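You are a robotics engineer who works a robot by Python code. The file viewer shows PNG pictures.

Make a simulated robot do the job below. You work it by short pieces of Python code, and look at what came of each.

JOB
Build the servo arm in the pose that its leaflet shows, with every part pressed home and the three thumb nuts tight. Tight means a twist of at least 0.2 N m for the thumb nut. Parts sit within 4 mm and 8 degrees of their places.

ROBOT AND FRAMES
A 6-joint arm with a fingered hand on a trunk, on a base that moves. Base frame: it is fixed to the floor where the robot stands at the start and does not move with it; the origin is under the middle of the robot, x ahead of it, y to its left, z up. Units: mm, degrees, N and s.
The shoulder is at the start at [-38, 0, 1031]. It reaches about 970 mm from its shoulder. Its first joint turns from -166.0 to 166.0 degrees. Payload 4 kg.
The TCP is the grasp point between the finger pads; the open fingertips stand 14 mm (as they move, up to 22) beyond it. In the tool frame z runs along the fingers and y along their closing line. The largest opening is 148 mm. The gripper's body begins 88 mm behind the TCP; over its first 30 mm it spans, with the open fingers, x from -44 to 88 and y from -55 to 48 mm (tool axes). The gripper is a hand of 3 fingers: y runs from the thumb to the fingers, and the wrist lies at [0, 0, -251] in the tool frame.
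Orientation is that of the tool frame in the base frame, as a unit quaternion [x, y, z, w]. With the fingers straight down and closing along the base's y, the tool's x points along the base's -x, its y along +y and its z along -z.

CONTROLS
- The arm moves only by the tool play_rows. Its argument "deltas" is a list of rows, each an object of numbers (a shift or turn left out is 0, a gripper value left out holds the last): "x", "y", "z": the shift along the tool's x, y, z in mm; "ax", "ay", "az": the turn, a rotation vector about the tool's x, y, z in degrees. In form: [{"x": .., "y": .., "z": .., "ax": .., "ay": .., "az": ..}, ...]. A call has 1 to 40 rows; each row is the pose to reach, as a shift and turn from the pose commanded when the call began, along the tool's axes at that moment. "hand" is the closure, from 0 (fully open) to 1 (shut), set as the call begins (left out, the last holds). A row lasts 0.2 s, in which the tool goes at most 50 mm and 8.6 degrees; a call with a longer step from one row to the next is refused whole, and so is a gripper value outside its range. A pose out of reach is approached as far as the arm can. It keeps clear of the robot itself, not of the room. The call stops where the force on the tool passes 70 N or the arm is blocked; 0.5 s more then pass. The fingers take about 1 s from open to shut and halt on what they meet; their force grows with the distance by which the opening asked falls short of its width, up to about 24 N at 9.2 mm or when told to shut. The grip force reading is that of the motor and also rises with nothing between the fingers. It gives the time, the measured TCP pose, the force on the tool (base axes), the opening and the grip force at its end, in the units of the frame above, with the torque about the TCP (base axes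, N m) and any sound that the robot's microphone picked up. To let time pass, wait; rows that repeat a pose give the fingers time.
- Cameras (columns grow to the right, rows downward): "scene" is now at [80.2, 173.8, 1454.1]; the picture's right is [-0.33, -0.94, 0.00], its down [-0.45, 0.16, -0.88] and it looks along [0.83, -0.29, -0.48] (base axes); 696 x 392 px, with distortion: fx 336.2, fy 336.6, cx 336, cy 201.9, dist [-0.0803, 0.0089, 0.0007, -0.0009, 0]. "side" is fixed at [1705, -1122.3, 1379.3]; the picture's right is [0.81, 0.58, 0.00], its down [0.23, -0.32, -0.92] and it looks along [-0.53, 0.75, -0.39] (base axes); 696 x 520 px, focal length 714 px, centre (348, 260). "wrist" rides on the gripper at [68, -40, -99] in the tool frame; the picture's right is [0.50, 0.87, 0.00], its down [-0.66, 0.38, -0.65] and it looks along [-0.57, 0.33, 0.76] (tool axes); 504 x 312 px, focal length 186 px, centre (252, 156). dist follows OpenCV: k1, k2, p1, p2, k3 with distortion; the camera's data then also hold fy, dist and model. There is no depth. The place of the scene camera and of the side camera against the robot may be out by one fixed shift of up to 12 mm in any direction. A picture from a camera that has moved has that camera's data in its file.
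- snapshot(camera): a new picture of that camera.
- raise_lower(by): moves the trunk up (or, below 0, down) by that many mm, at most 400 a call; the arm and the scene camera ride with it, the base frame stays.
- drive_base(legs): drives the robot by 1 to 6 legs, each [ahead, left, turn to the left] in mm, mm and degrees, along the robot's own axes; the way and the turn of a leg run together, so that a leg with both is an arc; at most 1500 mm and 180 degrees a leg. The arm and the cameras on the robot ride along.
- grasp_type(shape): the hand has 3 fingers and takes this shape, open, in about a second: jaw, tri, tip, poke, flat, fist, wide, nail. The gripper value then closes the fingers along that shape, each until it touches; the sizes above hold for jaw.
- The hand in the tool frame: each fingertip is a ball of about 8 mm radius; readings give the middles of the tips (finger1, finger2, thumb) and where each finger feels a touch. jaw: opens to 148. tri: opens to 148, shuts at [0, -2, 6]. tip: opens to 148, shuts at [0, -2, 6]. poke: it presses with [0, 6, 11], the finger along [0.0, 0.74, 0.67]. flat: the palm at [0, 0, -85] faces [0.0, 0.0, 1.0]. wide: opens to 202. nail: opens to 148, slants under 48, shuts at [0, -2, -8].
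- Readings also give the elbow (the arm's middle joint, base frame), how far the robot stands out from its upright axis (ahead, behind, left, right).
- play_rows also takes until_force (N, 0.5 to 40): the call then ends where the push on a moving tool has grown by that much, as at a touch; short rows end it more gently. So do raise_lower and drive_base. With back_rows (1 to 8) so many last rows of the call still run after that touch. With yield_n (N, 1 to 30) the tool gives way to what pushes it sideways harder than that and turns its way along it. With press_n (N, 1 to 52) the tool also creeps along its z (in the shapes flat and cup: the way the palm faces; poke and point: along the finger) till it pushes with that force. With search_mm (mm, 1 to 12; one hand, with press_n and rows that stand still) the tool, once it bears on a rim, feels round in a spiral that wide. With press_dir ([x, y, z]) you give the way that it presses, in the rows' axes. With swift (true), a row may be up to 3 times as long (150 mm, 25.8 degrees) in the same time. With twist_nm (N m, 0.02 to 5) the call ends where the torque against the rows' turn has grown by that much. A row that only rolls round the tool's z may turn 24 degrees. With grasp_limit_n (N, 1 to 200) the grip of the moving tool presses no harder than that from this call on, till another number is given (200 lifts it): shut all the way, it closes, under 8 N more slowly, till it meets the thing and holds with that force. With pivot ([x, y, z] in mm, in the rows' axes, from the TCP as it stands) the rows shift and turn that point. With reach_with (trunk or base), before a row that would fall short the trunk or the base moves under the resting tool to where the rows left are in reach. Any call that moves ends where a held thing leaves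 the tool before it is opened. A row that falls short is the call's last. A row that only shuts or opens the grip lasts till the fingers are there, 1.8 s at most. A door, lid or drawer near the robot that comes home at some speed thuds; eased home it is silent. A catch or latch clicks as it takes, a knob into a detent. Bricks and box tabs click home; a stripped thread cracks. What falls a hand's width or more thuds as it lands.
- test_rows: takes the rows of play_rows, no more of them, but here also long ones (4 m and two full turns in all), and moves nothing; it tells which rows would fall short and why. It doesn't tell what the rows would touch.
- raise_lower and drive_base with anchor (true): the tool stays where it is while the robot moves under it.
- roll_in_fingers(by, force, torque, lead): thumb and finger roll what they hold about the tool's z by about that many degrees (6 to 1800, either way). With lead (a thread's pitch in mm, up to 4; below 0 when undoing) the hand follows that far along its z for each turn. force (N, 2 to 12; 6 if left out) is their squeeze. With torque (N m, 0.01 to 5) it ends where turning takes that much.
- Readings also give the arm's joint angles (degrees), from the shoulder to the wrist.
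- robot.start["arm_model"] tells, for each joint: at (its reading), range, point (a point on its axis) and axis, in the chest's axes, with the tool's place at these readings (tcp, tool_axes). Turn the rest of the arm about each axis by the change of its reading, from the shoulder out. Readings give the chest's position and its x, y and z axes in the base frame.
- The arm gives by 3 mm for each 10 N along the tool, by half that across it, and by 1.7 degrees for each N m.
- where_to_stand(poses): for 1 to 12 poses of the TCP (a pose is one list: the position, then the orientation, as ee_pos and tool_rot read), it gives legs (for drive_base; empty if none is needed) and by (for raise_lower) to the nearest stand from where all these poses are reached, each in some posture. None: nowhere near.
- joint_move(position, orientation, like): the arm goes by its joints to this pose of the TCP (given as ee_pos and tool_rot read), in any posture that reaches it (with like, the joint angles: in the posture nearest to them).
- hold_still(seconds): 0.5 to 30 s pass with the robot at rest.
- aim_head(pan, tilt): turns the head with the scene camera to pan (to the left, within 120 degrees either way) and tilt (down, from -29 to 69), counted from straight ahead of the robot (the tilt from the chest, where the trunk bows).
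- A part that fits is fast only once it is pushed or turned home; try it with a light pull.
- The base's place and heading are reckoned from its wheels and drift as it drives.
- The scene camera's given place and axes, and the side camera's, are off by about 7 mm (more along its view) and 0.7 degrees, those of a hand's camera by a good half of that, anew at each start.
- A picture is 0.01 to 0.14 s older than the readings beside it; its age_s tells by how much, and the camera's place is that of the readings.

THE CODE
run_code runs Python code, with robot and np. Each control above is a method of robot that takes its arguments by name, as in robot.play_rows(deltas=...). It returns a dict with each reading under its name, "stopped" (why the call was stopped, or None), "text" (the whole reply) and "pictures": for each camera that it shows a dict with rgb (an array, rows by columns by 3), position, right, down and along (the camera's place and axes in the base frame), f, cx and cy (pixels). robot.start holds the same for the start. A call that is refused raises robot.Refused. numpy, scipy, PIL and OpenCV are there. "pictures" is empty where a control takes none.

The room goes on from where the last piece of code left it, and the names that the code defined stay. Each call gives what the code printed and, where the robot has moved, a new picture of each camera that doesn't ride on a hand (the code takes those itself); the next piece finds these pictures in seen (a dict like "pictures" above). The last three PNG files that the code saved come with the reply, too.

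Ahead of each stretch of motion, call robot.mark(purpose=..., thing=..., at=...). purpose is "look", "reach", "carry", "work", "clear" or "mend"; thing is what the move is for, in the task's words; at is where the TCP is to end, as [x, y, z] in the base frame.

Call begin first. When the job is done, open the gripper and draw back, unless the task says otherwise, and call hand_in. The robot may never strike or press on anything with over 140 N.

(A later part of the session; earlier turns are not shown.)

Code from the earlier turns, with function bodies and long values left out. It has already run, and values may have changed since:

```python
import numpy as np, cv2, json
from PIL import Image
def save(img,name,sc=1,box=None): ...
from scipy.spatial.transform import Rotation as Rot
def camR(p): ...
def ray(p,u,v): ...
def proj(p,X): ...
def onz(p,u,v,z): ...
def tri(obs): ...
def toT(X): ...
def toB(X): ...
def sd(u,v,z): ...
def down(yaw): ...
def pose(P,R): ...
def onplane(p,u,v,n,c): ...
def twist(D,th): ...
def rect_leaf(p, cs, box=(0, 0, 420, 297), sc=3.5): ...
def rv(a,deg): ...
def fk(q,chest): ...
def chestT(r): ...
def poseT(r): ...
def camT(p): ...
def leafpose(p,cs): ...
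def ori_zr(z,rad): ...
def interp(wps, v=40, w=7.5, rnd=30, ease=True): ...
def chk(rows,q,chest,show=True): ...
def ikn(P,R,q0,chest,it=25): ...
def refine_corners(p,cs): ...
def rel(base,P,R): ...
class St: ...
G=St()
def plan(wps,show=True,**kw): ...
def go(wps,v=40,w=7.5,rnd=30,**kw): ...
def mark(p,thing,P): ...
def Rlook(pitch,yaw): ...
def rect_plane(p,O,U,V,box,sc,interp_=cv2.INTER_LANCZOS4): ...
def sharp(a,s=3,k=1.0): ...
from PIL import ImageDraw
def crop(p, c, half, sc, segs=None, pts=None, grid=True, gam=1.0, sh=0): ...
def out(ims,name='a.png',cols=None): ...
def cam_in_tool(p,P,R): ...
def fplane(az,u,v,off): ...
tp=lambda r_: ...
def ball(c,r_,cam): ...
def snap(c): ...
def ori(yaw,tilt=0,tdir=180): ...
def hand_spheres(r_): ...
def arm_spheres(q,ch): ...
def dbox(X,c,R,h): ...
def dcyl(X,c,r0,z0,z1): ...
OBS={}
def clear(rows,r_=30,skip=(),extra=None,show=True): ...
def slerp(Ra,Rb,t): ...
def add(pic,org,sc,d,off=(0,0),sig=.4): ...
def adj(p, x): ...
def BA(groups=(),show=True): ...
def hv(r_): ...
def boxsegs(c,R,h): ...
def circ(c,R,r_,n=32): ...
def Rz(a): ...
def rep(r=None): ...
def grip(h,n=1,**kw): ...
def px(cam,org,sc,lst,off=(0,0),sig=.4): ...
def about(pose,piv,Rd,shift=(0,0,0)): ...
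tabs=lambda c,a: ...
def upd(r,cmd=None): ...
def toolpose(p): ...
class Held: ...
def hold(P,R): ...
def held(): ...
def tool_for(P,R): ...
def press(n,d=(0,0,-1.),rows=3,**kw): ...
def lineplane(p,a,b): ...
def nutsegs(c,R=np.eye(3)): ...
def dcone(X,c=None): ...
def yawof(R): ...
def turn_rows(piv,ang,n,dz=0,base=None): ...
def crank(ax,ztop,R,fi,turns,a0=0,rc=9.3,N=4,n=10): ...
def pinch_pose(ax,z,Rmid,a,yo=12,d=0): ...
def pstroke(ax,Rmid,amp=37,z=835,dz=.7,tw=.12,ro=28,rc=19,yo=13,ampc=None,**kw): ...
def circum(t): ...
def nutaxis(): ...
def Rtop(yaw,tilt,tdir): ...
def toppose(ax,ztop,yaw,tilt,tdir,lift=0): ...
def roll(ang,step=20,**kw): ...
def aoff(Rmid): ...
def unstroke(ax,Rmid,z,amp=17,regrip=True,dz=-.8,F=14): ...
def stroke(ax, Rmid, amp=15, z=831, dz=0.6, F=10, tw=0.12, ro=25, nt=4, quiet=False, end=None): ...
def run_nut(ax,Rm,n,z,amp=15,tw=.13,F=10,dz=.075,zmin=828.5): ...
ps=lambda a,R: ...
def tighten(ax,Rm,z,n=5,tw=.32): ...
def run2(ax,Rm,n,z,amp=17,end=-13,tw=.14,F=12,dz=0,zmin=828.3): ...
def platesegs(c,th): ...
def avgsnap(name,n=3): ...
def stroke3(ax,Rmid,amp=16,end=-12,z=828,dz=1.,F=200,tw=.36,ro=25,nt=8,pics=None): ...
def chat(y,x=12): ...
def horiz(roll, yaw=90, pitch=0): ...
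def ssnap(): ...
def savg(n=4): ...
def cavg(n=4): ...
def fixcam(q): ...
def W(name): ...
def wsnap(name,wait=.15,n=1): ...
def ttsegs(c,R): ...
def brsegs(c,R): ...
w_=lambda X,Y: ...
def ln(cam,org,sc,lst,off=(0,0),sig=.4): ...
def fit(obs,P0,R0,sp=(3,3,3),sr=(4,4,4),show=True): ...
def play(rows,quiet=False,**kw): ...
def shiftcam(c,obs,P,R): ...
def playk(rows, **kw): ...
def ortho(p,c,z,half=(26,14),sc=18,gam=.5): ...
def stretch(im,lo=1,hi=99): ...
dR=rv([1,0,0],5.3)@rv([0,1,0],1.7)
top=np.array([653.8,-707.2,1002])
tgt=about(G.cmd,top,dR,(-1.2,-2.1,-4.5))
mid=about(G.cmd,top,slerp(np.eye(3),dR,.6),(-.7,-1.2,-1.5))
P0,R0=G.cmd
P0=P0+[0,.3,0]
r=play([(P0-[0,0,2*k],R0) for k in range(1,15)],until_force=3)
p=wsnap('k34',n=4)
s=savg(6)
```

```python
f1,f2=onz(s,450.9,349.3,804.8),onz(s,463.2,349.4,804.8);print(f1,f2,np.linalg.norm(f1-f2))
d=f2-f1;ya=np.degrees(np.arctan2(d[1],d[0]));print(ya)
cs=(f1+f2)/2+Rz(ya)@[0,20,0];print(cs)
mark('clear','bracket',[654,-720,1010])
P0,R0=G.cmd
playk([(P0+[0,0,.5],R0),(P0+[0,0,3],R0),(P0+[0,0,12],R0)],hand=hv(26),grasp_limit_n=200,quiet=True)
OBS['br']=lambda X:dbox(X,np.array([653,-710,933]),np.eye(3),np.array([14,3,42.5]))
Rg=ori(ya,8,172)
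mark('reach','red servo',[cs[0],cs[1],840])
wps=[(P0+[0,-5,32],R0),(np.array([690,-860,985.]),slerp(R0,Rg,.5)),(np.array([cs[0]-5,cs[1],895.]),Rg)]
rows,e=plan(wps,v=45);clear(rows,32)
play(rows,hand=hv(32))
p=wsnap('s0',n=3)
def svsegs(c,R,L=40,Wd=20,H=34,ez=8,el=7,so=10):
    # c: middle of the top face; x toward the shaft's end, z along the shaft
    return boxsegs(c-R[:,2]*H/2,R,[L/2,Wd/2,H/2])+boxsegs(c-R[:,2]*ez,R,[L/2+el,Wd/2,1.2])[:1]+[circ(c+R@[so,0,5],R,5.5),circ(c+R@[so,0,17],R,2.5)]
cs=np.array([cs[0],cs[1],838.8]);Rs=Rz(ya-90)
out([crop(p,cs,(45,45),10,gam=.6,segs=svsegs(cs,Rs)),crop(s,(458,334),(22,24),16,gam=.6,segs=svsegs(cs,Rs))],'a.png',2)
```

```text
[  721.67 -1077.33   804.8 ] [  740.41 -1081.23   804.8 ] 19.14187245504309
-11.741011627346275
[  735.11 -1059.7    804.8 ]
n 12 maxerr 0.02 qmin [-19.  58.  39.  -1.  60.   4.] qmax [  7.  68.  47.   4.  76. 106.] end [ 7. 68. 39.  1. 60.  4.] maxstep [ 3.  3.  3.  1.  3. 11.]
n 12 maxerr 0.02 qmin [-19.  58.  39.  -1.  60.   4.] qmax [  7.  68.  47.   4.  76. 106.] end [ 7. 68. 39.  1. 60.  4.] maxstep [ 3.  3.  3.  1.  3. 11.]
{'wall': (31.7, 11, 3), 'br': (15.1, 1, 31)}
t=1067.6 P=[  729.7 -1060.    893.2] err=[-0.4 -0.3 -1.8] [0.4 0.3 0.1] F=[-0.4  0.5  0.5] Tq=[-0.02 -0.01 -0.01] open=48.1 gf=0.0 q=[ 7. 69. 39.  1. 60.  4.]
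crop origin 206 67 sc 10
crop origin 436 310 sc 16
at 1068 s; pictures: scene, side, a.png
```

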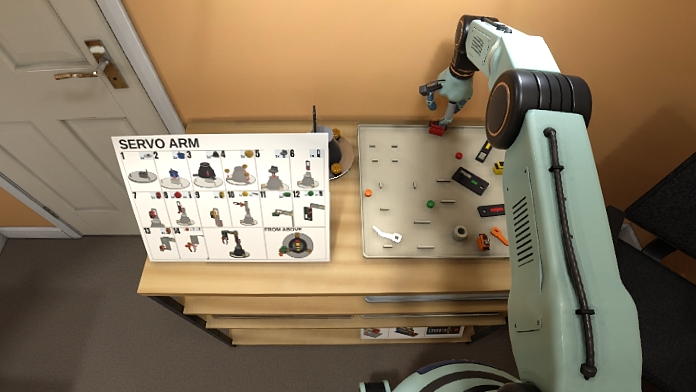

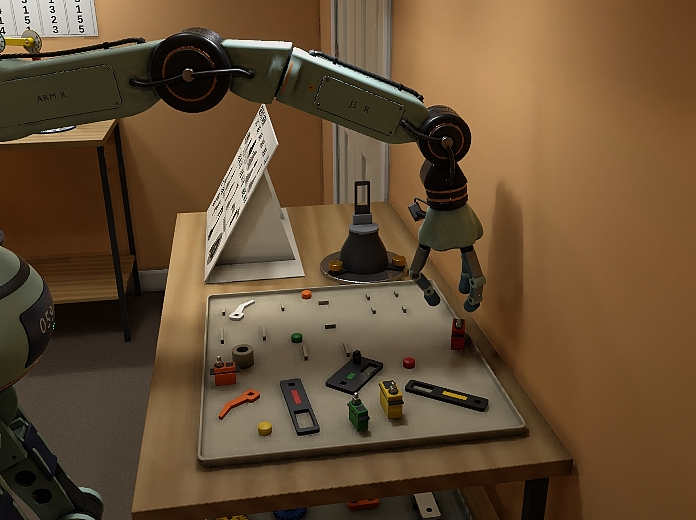

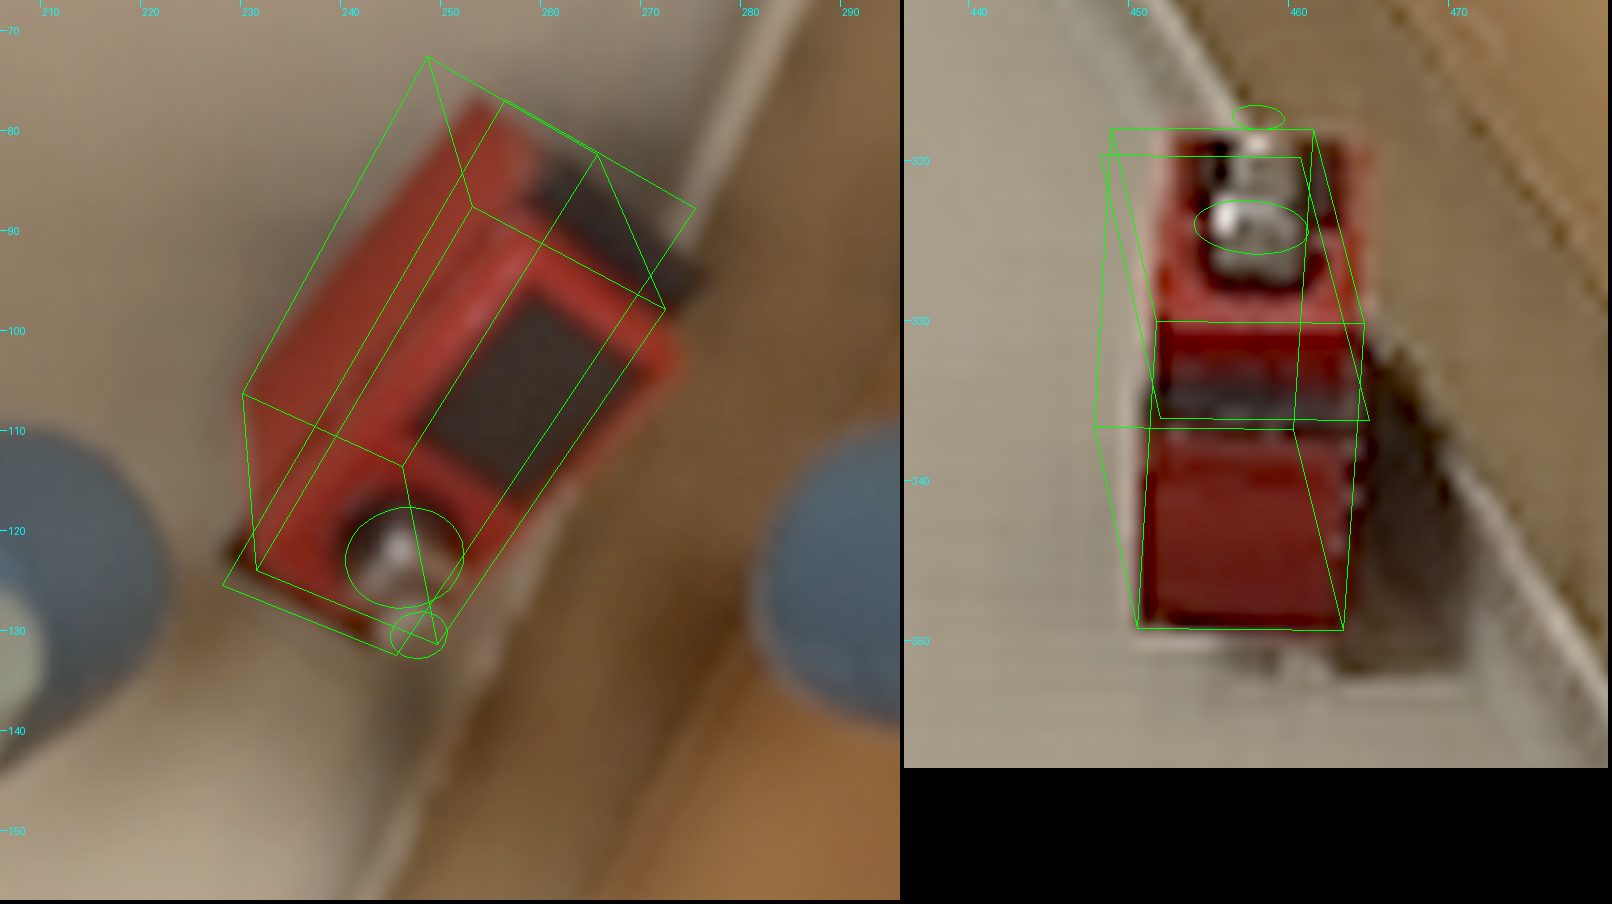

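```python
a=W('s0');O=(206,67);O2=(436,310)
ob=px(a,O,10,[((-20,-10,-34),(478,95)),((20,-10,-34),(243,390)),((-20,10,0),(688,355)),((-27,10,-7.5),(710,275)),((27,-10,-8.5),(222,553))])+px(s,O2,16,[((20,-10,-34),(1137,630)),((20,10,-34),(1343,632)),((20,-10,0),(1158,330)),((20,10,0),(1365,332)),((-20,-10,0),(1168,135)),((-20,10,0),(1378,138))],off=(904,0),sig=.6)
cs,Rs=fit(ob,cs,Rz(-110),sp=(5,5,.5),sr=(.1,.1,8));ya=np.degrees(np.arctan2(Rs[1,0],Rs[0,0]))+90;print(ya)
out([crop(a,cs,(45,45),10,gam=.6,segs=svsegs(cs,Rs)),crop(s,(458,334),(22,24),16,gam=.6,segs=svsegs(cs,Rs))],'a.png',2)
Rg=ori(ya,7.5,ya+180)
Pg=cs+[0,0,-5]-Rg@[0,-6.3,5.5];print(Pg)
rows,e=plan([(Pg-Rg[:,2]*25,Rg),(Pg,Rg)],v=20);clear(rows,31)
```

```text
fit P [  737.4 -1061.8   838.5] d [ 2.3 -2.1 -0.3 -0.  -0.   0. ] +- [0.2 0.3 0.3 0.1 0.1 0.6] res [0.8 0.1 1.  2.  1.8 0.1 1.  0.4 0.5 0.1 0.7]
-19.990753979278693
crop origin 208 69 sc 10
crop origin 436 310 sc 16
[  742.57 -1063.66   839.8 ]
n 4 maxerr 0.04 qmin [ 6. 71. 16. -1. 61.  7.] qmax [ 7. 84. 36.  0. 68. 13.] end [ 6. 84. 16. -1. 68. 13.] maxstep [0. 5. 8. 1. 3. 6.]
n 4 maxerr 0.04 qmin [ 6. 71. 16. -1. 61.  7.] qmax [ 7. 84. 36.  0. 68. 13.] end [ 6. 84. 16. -1. 68. 13.] maxstep [0. 5. 8. 1. 3. 6.]
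{'wall': (13.3, 3, 3), 'table': (19.8, 3, 31)}
at 1068 s; pictures: a.png
```

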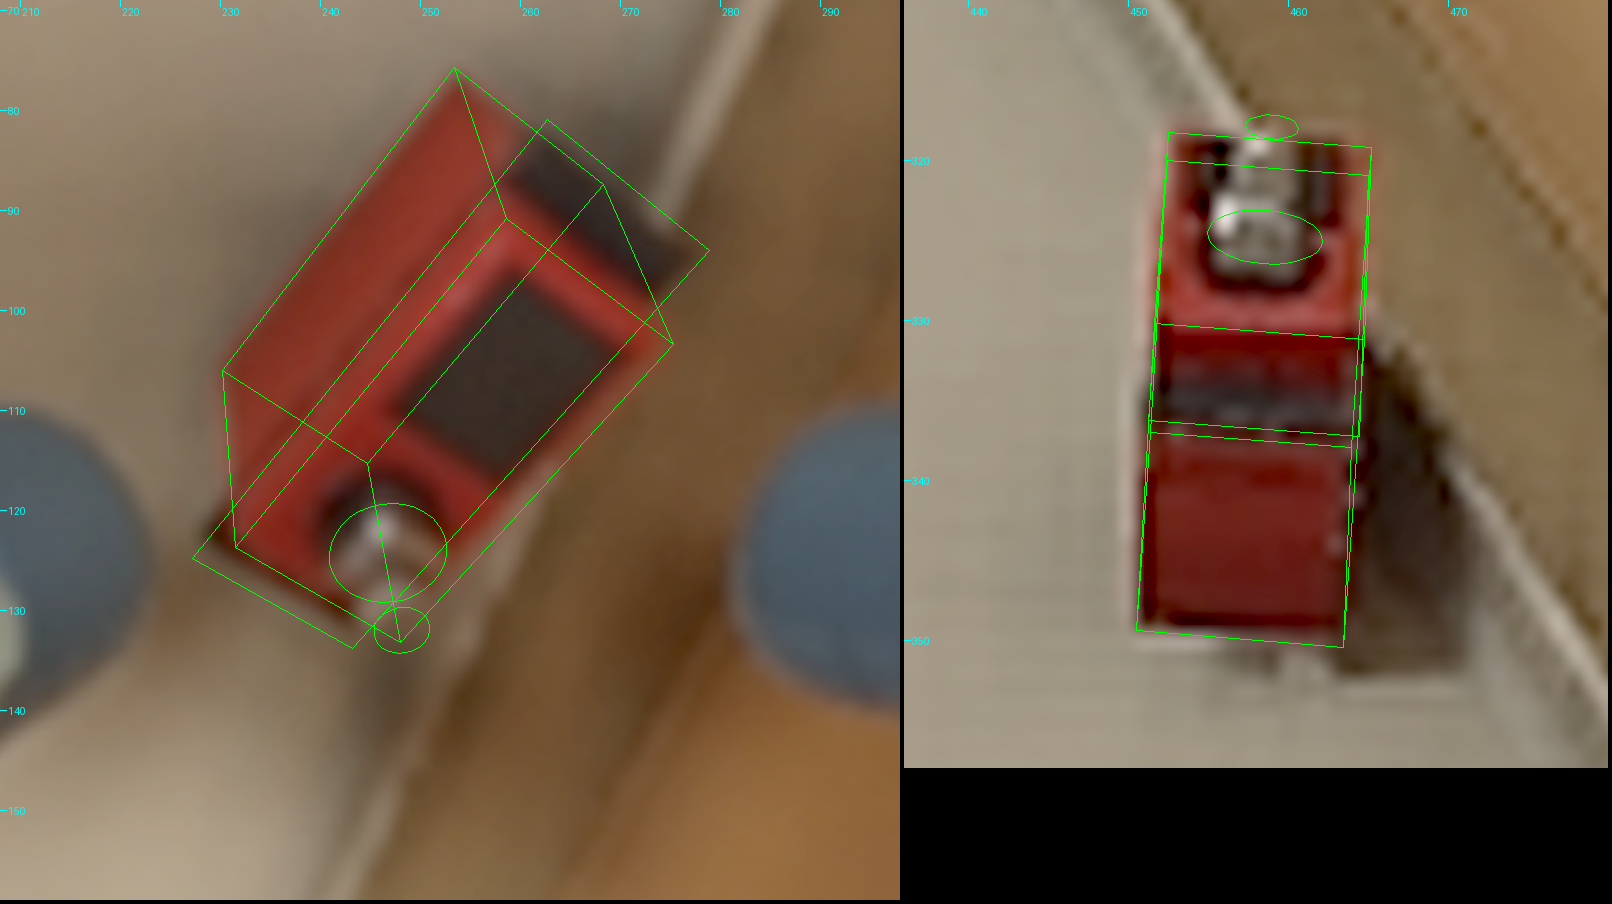

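```python
ya=-19.6;Rs=Rz(ya-90)
Rg=ori(ya,8.3,ya+180)
Pg=cs+[0,0,-5]-Rg@[0,-6.5,5.5]
mark('reach','red servo',Pg)
go([(Pg-Rg[:,2]*25,Rg),(Pg,Rg)],v=18,hand=hv(31))
p0=wsnap('s1',wait=0)
r=grip(1,n=2,grasp_limit_n=13)
hold(cs,Rs)
mark('carry','red servo',[646,-720,948])
P0,R0=G.cmd
play([(P0+[-.5,0,3],R0),(P0+[-2,0,12],R0),(P0+[-5,1,28],R0),(P0+[-10,4,45],R0)]);print(G.r['fingertips'])
def svsegs(c,R,L=40,Wd=20,H=34,ez=8,el=5.5,so=9.5):
    return boxsegs(c-R[:,2]*H/2,R,[L/2,Wd/2,H/2])+boxsegs(c-R[:,2]*(ez+1.2),R,[L/2+el,Wd/2,1.2])[:1]+[circ(c+R@[so,0,5],R,5.5),circ(c+R@[so,0,15],R,2.5)]
p=wsnap('s2',n=3);s=savg(3);Ph,Rh=held()
out([crop(p0,cs,(50,50),7,gam=.6,segs=svsegs(cs,Rs)),crop(p,Ph,(50,50),7,gam=.6,segs=svsegs(Ph,Rh)),crop(s,Ph-[0,0,12],(20,24),14,gam=.6,segs=svsegs(Ph,Rh))],'a.png',3)
```

```text
t=1068.9 P=[  742.3 -1063.4   839.3] err=[-0.3  0.3 -0.6] [-0.  -0.3  0.2] F=[ 0.1 -0.5 -0.2] Tq=[-0.01  0.02 -0.01] open=46.6 gf=0.0 q=[ 6. 79. 26. -1. 62. 13.]
t=1070.4 P=[  742.1 -1063.3   839.3] err=[-0.4  0.2 -0.3] [-0.  -0.2  0.1] F=[-1.   0.6  0.4] Tq=[0.   0.06 0.05] open=26.0 gf=12.7 q=[ 6. 79. 26. -1. 62. 13.] | mean force: [-0.17, 0.23, 0.06] | touch: [[13.3, 4.2, 4.9], [-13.1, 4.9, 3.7], [-0.5, -16.0, 6.3]]
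  tips [[14.1, 10.2, 4.2], [-13.3, 11.1, 4.2], [0.2, -20.9, 6.3]]
t=1071.7 P=[  732.1 -1060.4   884.6] err=[-0.2 -1.   0.1] [-0.1  0.1  0. ] F=[-0.4  0.6  0. ] Tq=[ 0.    0.   -0.01] open=23.6 gf=13.2 q=[ 6. 70. 38. -2. 59. 13.] | touch: [[11.1, 2.6, 4.0], [-11.2, 2.2, 4.6], [0.3, -16.7, 6.1]]
[[11.8, 8.0, 3.7], [-10.6, 8.3, 3.2], [0.3, -22.4, 6.3]]
crop origin 197 97 sc 7
crop origin 197 98 sc 7
crop origin 433 281 sc 14
at 1072 s; pictures: scene, side, a.png
```

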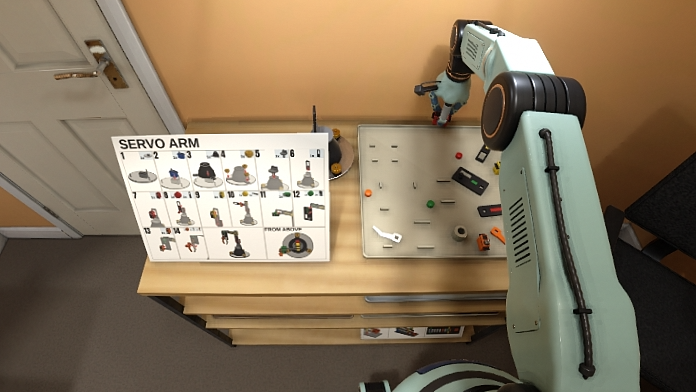

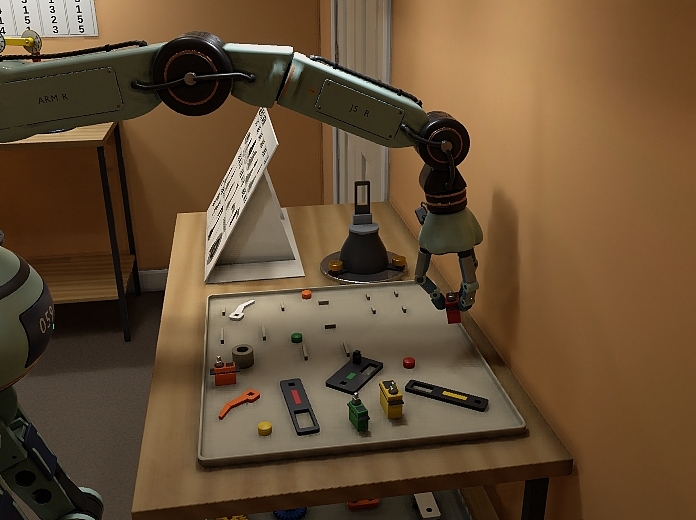

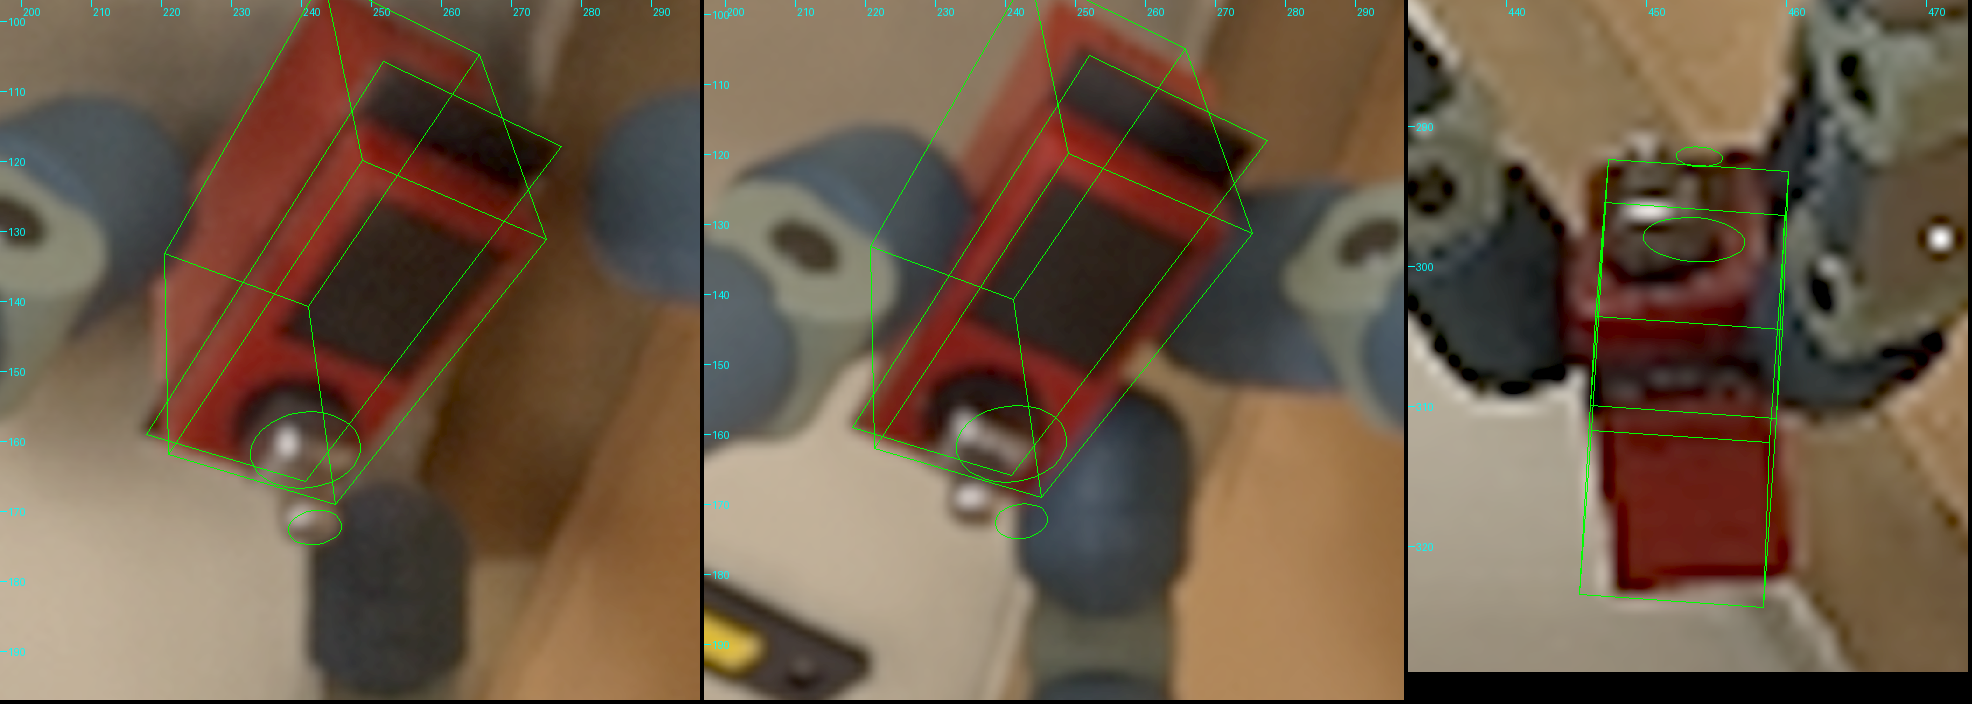

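```python
out([crop(W('s2'),(247,133),(36,44),14,gam=.55),crop(s,(453,307),(16,22),22,gam=.55)],'a.png',2)
```

```text
crop origin 211 89 sc 14
crop origin 437 285 sc 22
at 1072 s; pictures: a.png
```

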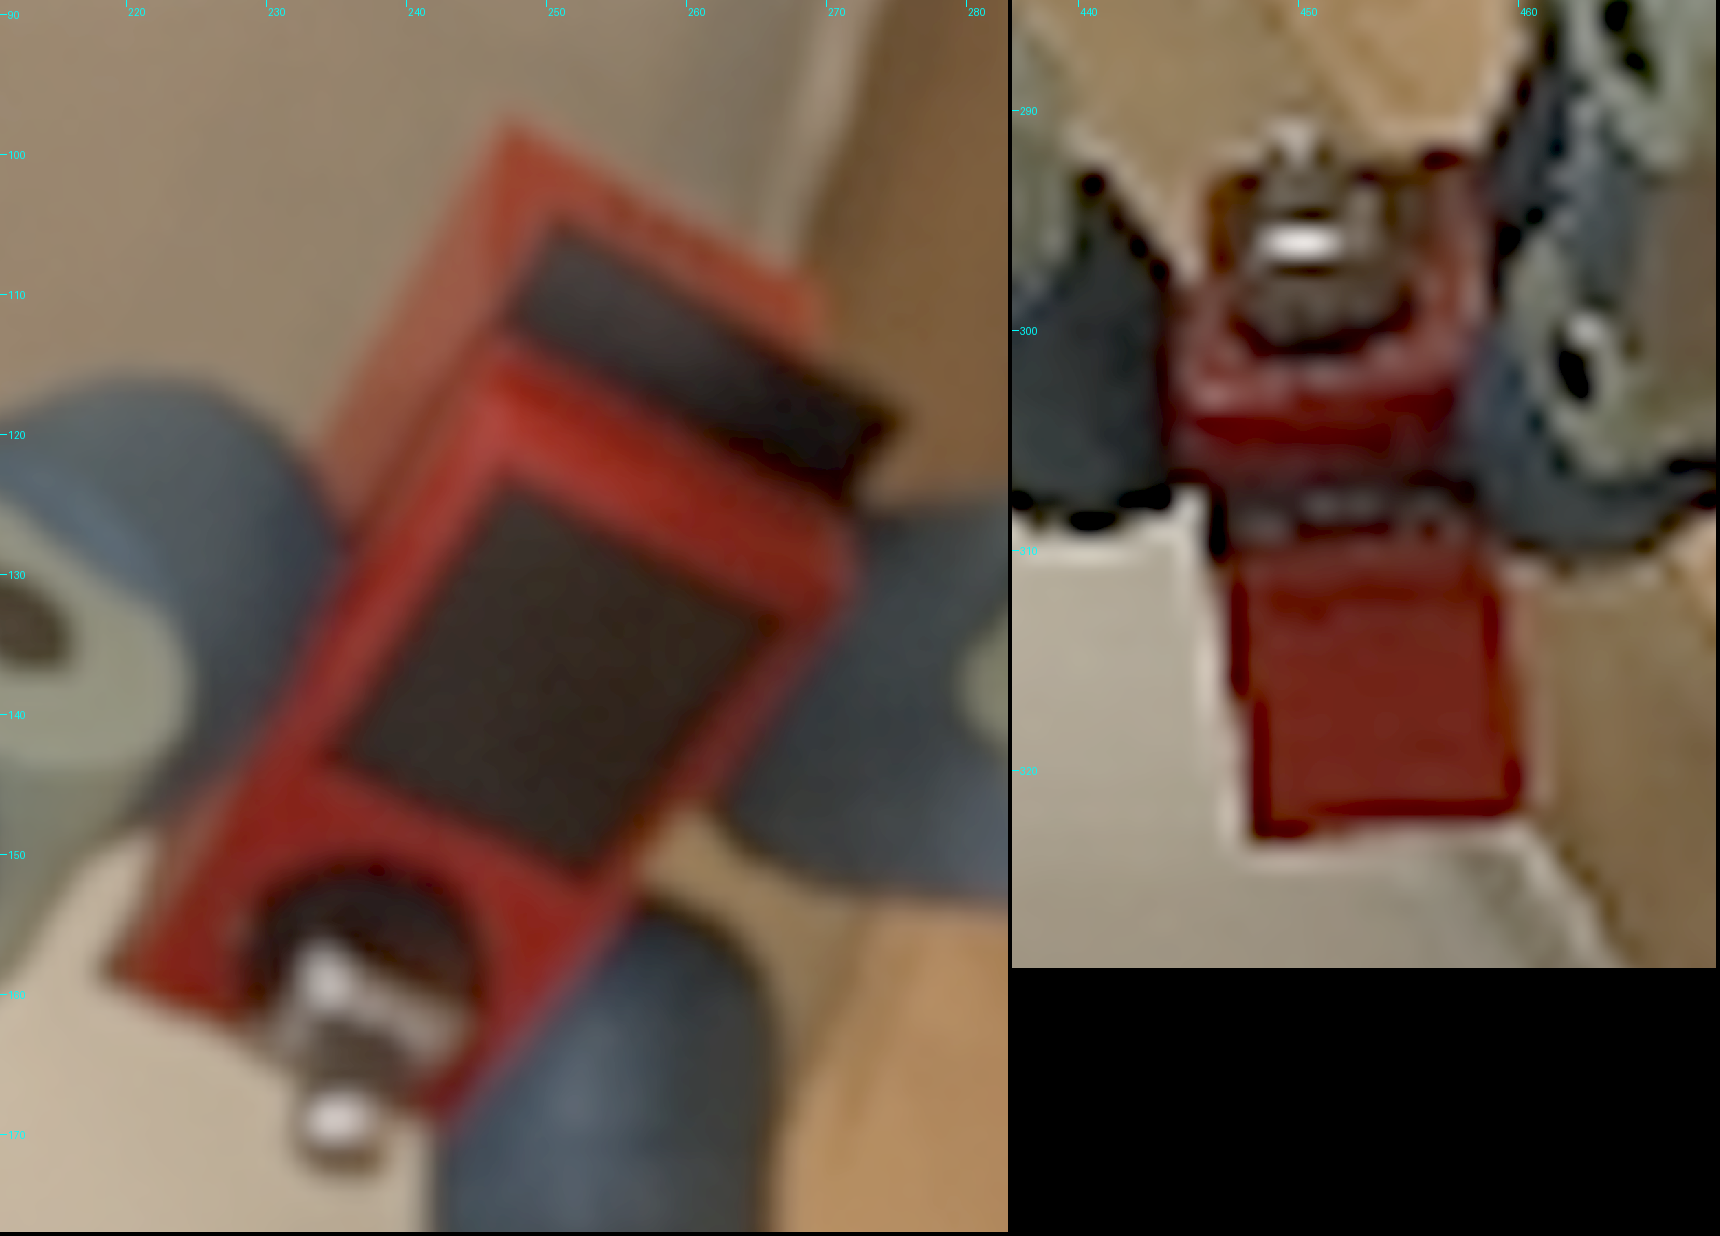

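```python
a=W('s2');O=(211,89);O2=(437,285)
obw=px(a,O,14,[((-20,-10,-34),(508,112)),((-20,10,-34),(822,297)),((-20,10,0),(862,580)),((-20,-10,0),(482,405)),((20,10,0),(440,1135)),((20,-10,0),(130,985))])
obs_=px(s,O2,22,[((20,-10,-34),(1250,842)),((20,10,-34),(1525,815)),((20,-10,0),(1180,408)),((-20,10,0),(1478,152)),((-20,-10,0),(1205,175))],off=(1012,0),sig=.4)
Ph,Rh=held();P1,R1=fit(obw,Ph,Rh,sp=(4,4,3),sr=(10,10,6))
s1=shiftcam(s,obs_,P1,R1);obs_=[(s1,)+o[1:] for o in obs_]
P1,R1=fit(obw+obs_,P1,R1,sp=(4,4,3),sr=(10,10,6))
def onmodel(c,O,sc,u,P,R,z): return R.T@(onplane(c,O[0]+u[0]/sc,O[1]+u[1]/sc,R[:,2],R[:,2]@P+z)-P)
print('label',[onmodel(a,O,14,u,P1,R1,0).round(1) for u in [(508,472),(785,620),(585,885),(328,755)]],'boss',onmodel(a,O,14,(365,965),P1,R1,0).round(1),'ear',onmodel(a,O,14,(908,412),P1,R1,-8).round(1),onmodel(a,O,14,(845,500),P1,R1,-8).round(1),onmodel(a,O,14,(497,320),P1,R1,-8).round(1))
X,e=tri([(a,211+338/14,89+1145/14),(s1,437+(1295-1012)/22,285+132/22)]);print('pin',R1.T@(X-P1),e)
hold(P1,R1);print(G.hP,np.degrees(Rot.from_matrix(G.hR@np.diag([-1,1,-1.])).as_rotvec()))
RA=Rz(.9)
Rsv=RA@np.array([[0,0,1.],[-1,0,0],[0,-1,0]]).T;print(np.linalg.det(Rsv))
win=np.array([653.6,-712.0,948.3]) # middle of the window on the bracket's front face
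tgt=tool_for(win+RA@[0,-34-14,0],Rsv);print(tgt[0],tgt[1].round(2))
P0,R0=G.cmd
wps=[(np.array([690,-990,930.]),slerp(R0,tgt[1],.2)),(np.array([660,-870,955.]),slerp(R0,tgt[1],.75)),(tgt[0]+[0,-35,0],tgt[1]),tgt]
rows,e=plan(wps,v=42,w=8)
ext=np.array([np.r_[G.hP+G.hR@[t,u,w_],3] for t in (-20,20) for u in (-10,10) for w_ in (0,-34)])
clear(rows,22,extra=ext)
```

```text
fit P [  726.  -1060.2   881.3] d [-1.3 -1.3 -2.6 -5.1 -9.8  0.6] +- [0.3 0.5 0.6 0.7 0.5 0.5] res [0.5 0.6 1.  0.8 0.9 0.7]
cam shift px [1.24 2.87]
fit P [  726.1 -1060.2   881.2] d [ 0.  -0.  -0.1 -0.1  0.2 -0.2] +- [0.2 0.2 0.2 0.6 0.4 0.4] res [0.5 0.6 1.  0.9 0.8 0.7 0.3 0.5 0.1 0.3 0.4]
label [array([-17.1,  -7.3,   0. ]), array([-17. ,   7.9,   0. ]), array([1.4, 7.7, 0. ]), array([ 1. , -7.3,  0. ])] boss [11.9  0.4  0. ] ear [-26.    9.6  -8. ] [-20.5   9.6  -8. ] [-20.   -9.8  -8. ]
pin [10.69 -0.27 15.53] [0.0, 0.0]
[-1.82 -6.21  2.5 ] [-2.16 -1.81 -0.31]
0.9999999999999997
[ 648.08 -762.42  946.59] [[-0.01 -1.    0.02]
 [-0.03  0.02  1.  ]
 [-1.    0.   -0.03]]
n 24 maxerr 230.8 qmin [ 3. 69.  2. -2. 66. 17.] qmax [  8. 118.  33.  91. 115. 172.] end [  4. 118.   2.  90.  92. 172.] maxstep [ 2. 17. 25. 12. 19. 20.]
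n 24 maxerr 230.8 qmin [ 3. 69.  2. -2. 66. 17.] qmax [  8. 118.  33.  91. 115. 172.] end [  4. 118.   2.  90.  92. 172.] maxstep [ 2. 17. 25. 12. 19. 20.]
{'wall': (-32.0, 10, 36), 'table': (-96.4, 23, 'arm0'), 'cone': (33.7, 23, 7), 'tt': (10.5, 23, 8), 'br': (9.8, 23, 40)}
at 1072 s; pictures: none, as the robot has not moved
```

```python
def ikbest(P,R,seed=None):
    best=None
    for s6 in (None,-130,-45,45,130):
        q0=np.array(G.q if seed is None else seed,float)
        if s6 is not None:q0[6]=s6
        q,e=ikn(np.array(P,float),R,q0,G.ch,60)
        if e<.5 and q[5]>0 and q[3]>0 and (best is None or np.abs(q-G.q).sum()<np.abs(best-G.q).sum()-1):best=q
    assert best is not None,'no ik';return best
QH=np.array([0,70,0,60,88,92,0.])
def jpath(a,b,qa,qb,n=8,lift=(0,0,0),straight=.6):
    # poses between a and b: orientation by joint blending, position partly straightened
    o=[];pa,pb=fk(qa,G.ch)[0],fk(qb,G.ch)[0]
    for t in np.linspace(0,1,n+1)[1:-1]:
        P,R,_=fk(qa+(qb-qa)*t,G.ch);P=P+(a[0]-pa)*(1-t)+(b[0]-pb)*t
        o.append((P*(1-straight)+straight*(a[0]*(1-t)+b[0]*t)+np.array(lift)*4*t*(1-t),R))
    return o+[b]
pre=(tgt[0]+[0,-35,0],tgt[1]);qb=ikbest(*pre,seed=QH);print(qb)
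wps=jpath(G.cmd,pre,G.q,qb,lift=(-25,0,25),straight=.5)+[tgt]
rows,e=plan(wps,v=42,w=8)
clear(rows,22,extra=ext);print(np.array([r_[0] for r_ in rows]).round().astype(int).tolist())
```

```text
[  6.68  78.99   0.    50.73  84.79  93.49 135.75]
n 25 maxerr 0.01 qmin [ 4. 67. 38.  0. 61. 16.] qmax [  9.  79.  52.  87.  93. 135.] end [  4.  78.  52.  87.  91. 135.] maxstep [2. 2. 2. 4. 2. 6.]
n 25 maxerr 0.01 qmin [ 4. 67. 38.  0. 61. 16.] qmax [  9.  79.  52.  87.  93. 135.] end [  4.  78.  52.  87.  91. 135.] maxstep [2. 2. 2. 4. 2. 6.]
{'wall': (31.0, 0, 3), 'table': (41.6, 0, 40), 'cone': (33.7, 24, 7), 'tt': (10.5, 24, 8), 'br': (9.8, 24, 40)}
[[727, -1053, 885], [717, -1040, 886], [707, -1027, 887], [698, -1014, 889], [689, -1001, 890], [681, -988, 892], [673, -975, 894], [667, -962, 897], [660, -949, 900], [654, -936, 903], [650, -923, 906], [645, -911, 909], [642, -899, 912], [639, -887, 916], [636, -875, 920], [635, -865, 923], [635, -854, 927], [634, -844, 930], [635, -834, 934], [637, -825, 937], [639, -817, 940], [642, -809, 943], [646, -801, 945], [648, -781, 947], [648, -762, 947]]
at 1072 s; pictures: none, as the robot has not moved
```

```python
play(rows);print(G.r['fingertips'])
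p=wsnap('s3',n=4);c=cavg(3);Ph,Rh=held()
Pbr=np.array([653.6,-709.5,975.3]);Rbt=RA@np.array([[0,0,-1.],[1,0,0],[0,-1,0]]).T
def brsegs(c,R):
    return boxsegs(c+R@[41.7,0,0],R,[41.7,14,2.5])+[boxsegs(c+R@[27,0,0],R,[20.5,10.5,2.5])[0]]
sg=svsegs(Ph,Rh,so=11)+[(x,(255,255,0)) for x in brsegs(Pbr,Rbt)]
out([crop(p,(252,118),(42,62),11,gam=.5),crop(p,(252,118),(42,62),11,gam=.5,segs=sg)],'a.png',2)
out([crop(c,(330,118),(30,22),16,gam=.6)],'b.png',2)
```

```text
t=1077.2 P=[ 647.6 -762.5  946.3] err=[-0.5 -0.1 -0.3] [-0.1  0.1 -0.4] F=[ 0.2 -0.4  0.5] Tq=[-0.02  0.01  0.02] open=23.7 gf=12.9 q=[  4.  78.  53.  87.  91. 135.] | touch: [[9.4, 3.4, 5.0], [-8.4, 3.0, 5.3], [-0.3, -16.9, 5.4]]
[[8.8, 8.6, 2.7], [-8.9, 8.1, 2.6], [0.3, -22.4, 6.3]]
crop origin 210 56 sc 11
crop origin 210 56 sc 11
crop origin 300 96 sc 16
at 1077 s; pictures: scene, side, a.png, b.png
```

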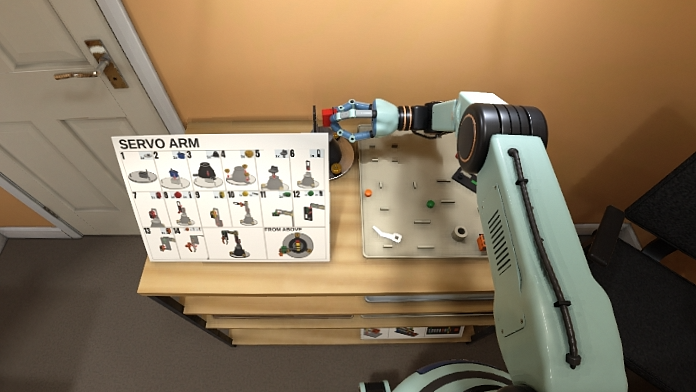

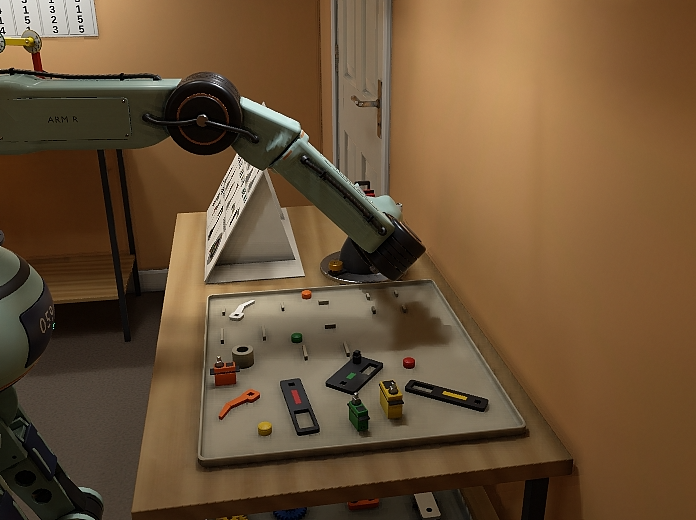

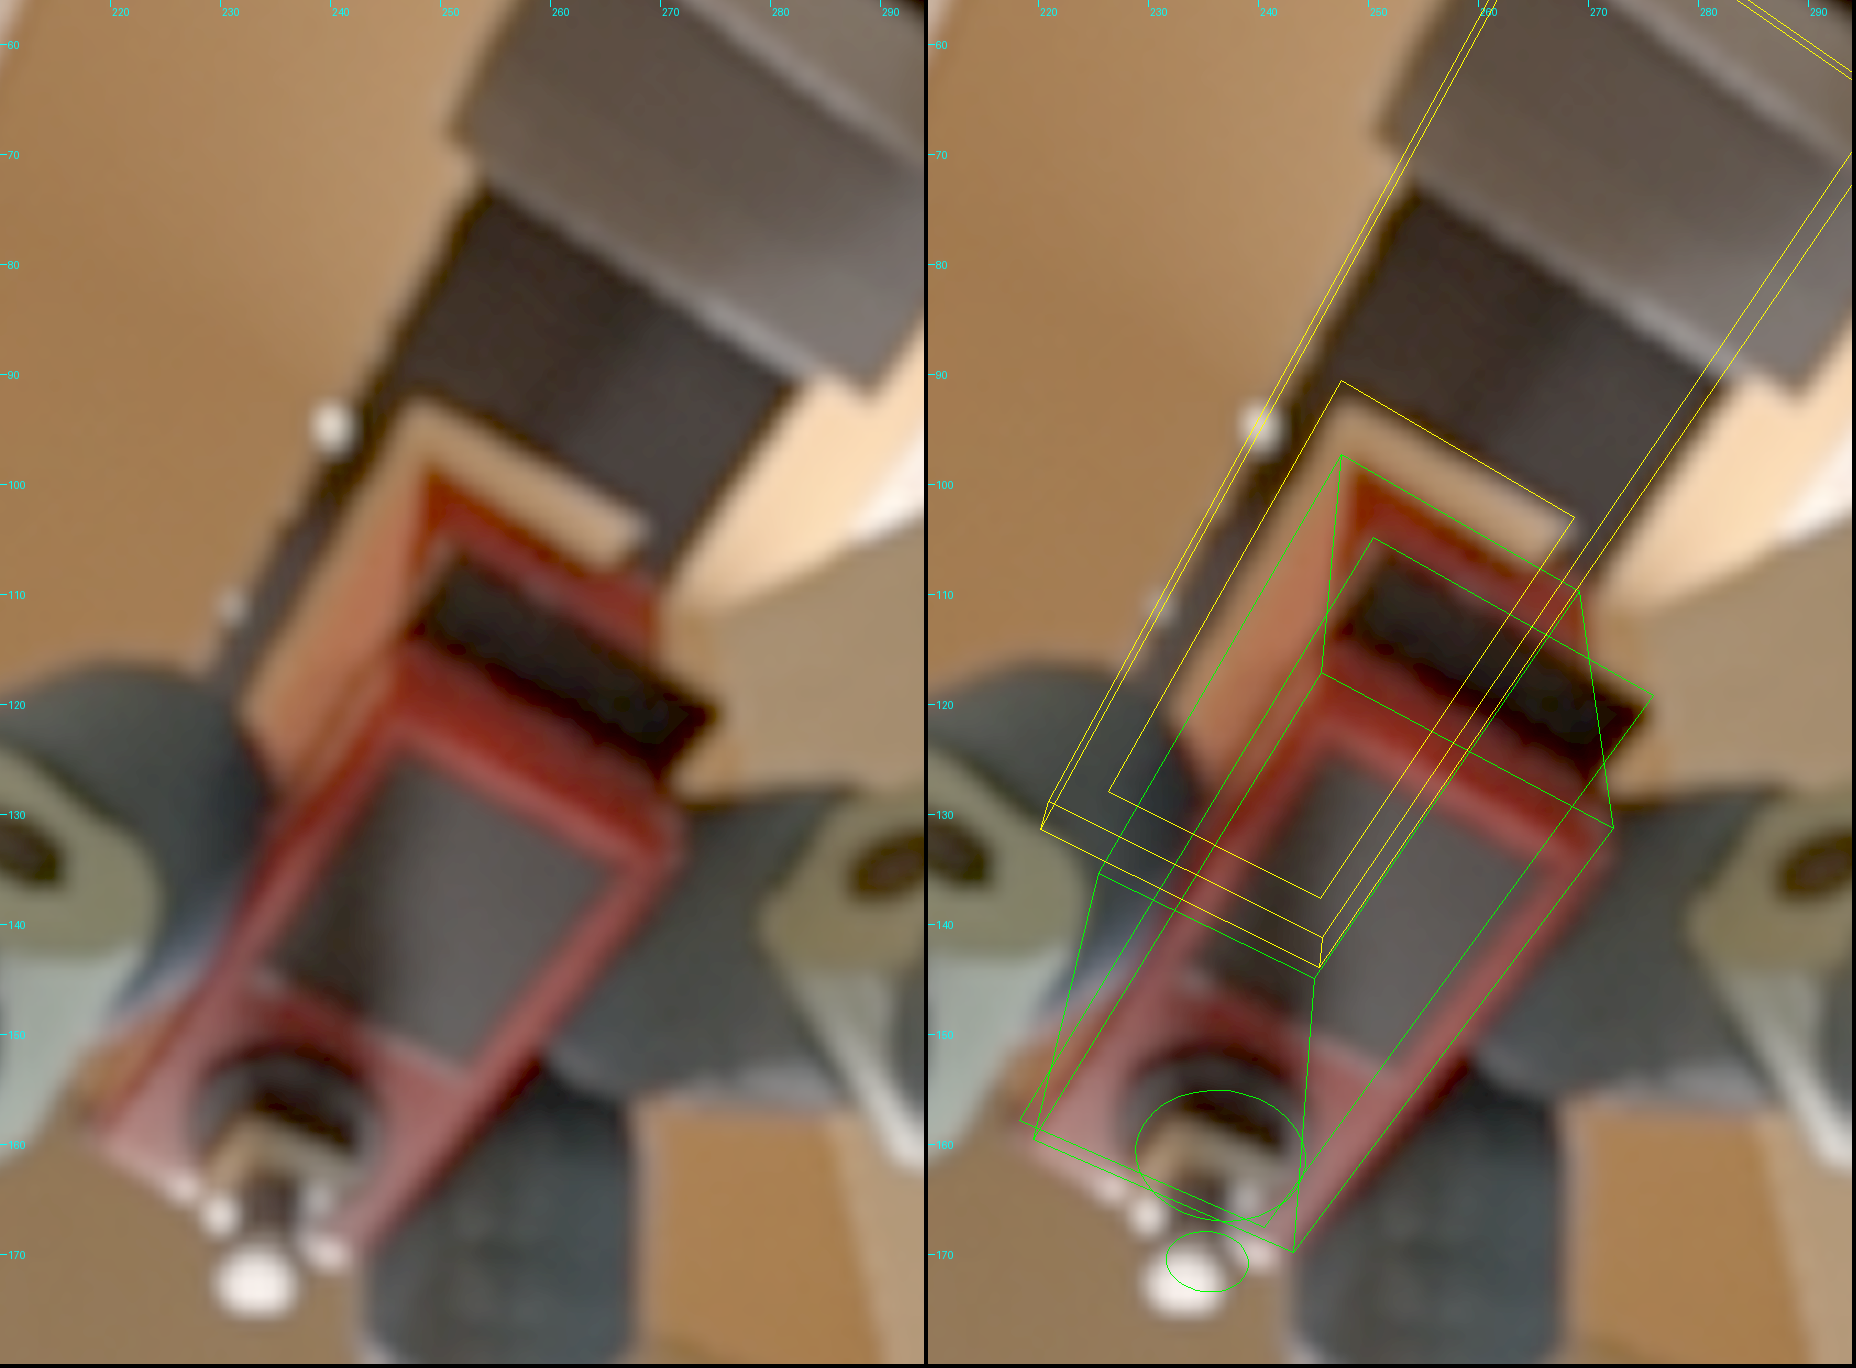

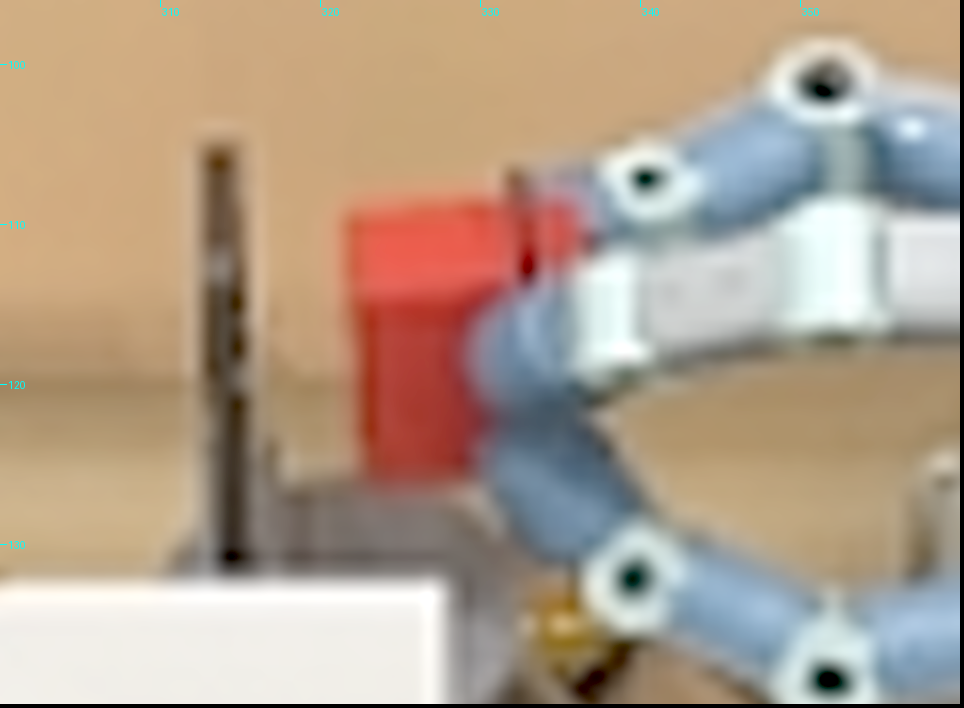

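```python
a=W('s3');O=(210,56)
obw=px(a,O,11,[((-20,-10,-34),(428,462)),((-20,10,-34),(660,595)),((-20,10,0),(688,835)),((20,10,0),(355,1272)),((20,-10,0),(92,1135)),((-17,-7.5,0),(400,745)),((-17,7.7,0),(625,862)),((1.2,7.7,0),(470,1078)),((1.1,-7.4,0),(258,975)),((10.7,0,15.5),(257,1285)),((-26,10,-8.5),(718,712))])
P1,R1=fit(obw,Ph,Rh,sp=(2,2,2),sr=(4,4,4));print('servo rot',np.degrees(Rot.from_matrix(R1@Rsv.T).as_rotvec()),'nose',P1+R1@[0,0,-34])
ob=px(a,O,11,[((47.5,10.5,2.5),(410,398)),((65,18.2,6.2),(447,135)),((65,-18.2,6.2),(875,398))])+ln(a,O,11,[(((47.5,10.5,2.5),(47.5,-10.5,2.5)),[(520,452),(630,512)]),(((0,10.5,2.5),(83,10.5,2.5)),[(330,540),(240,700)]),(((0,14,-2.5),(83,14,-2.5)),[(460,200),(300,505),(215,660)]),(((0,-14,2.5),(83,-14,2.5)),[(800,395),(680,580)]),(((0,-10.5,-2.5),(83,-10.5,-2.5)),[(632,548)])])
Pb,Rb_=fit(ob,Pbr,Rbt,sp=(2,1.2,1.5),sr=(1.5,1,.7));print('bracket rot',np.degrees(Rot.from_matrix(Rb_@Rbt.T).as_rotvec()),'window',Pb+Rb_@[27,0,2.5])
```

```text
fit P [ 654.6 -762.4  947.8] d [ 0.7 -2.3 -0.3 -0.8  0.4  1.4] +- [0.2 0.5 0.3 0.5 0.4 0.5] res [0.5 0.8 1.2 0.3 1.2 0.  0.5 0.6 0.7 0.5 1.7]
servo rot [-0.94  0.47  0.96] nose [ 653.46 -728.44  947.2 ]
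fit P [ 652.6 -710.6  975.4] d [-1.  -1.1  0.1 -0.6 -0.4  0.1] +- [0.3 1.  0.4 1.1 0.4 0.6] res [0.9 0.4 0.5 0.  0.3 0.6 0.6 0.2 0.2 0.2 0.1 0.6 0.7]
bracket rot [-0.59 -0.43  0.09] window [ 652.83 -713.39  948.42]
at 1077 s; pictures: none, as the robot has not moved
```

```python
hold(P1,R1);nose=P1+R1@[0,0,-34]
dR=Rot.from_rotvec(np.radians([.5,-.9,-.9])).as_matrix()
tgt=about(G.cmd,nose,dR,(-.9,12.5,1.5));mid=about(G.cmd,nose,slerp(np.eye(3),dR,.7),(-.6,7.5,1.1))
playk([mid,tgt])
p=wsnap('s4',n=4);c=cavg(3);Ph,Rh=held()
def fortho(p,c,y,half=(22,30),sc=16,gam=.5):
    # front view on the plane y'=y, x' to the right, z up
    im=rect_plane(p,np.array([c[0],y,c[1]]),np.array([1.,0,0]),np.array([0,0,-1.]),(-half[0],-half[1],half[0],half[1]),sc)
    im=(255*(im/255.)**gam).astype('u1');I=Image.fromarray(im);d=ImageDraw.Draw(I)
    for x in range(int(np.ceil((c[0]-half[0])/5))*5,int(c[0]+half[0]),5): X=(x-c[0]+half[0])*sc;d.line([(X,0),(X,8)],fill=(0,255,255));d.text((X+2,8),str(x),fill=(0,255,255))
    for z in range(int(np.ceil((c[1]-half[1])/5))*5,int(c[1]+half[1]),5): Y=(c[1]+half[1]-z)*sc;d.line([(0,Y),(8,Y)],fill=(0,255,255));d.text((10,Y-5),str(z),fill=(0,255,255))
    return np.array(I)
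out([fortho(p,(653,940),-712.5),fortho(p,(653,940),-716),crop(c,(324,118),(16,18),16,gam=.6)],'a.png',3)
```

```text
t=1078.0 P=[ 647.1 -748.3  946.1] err=[ 0.6  1.6 -1.5] [-0.2  0.  -0. ] F=[ 0.4 -0.1  0. ] Tq=[ 0.01 -0.01  0.01] open=24.3 gf=13.7 q=[  2.  77.  55.  88.  90. 133.] | touch: [[9.4, 1.5, 5.1], [-8.6, 1.7, 4.8], [-0.1, -18.3, 6.3]]
crop origin 308 100 sc 16
at 1078 s; pictures: scene, side, a.png
```

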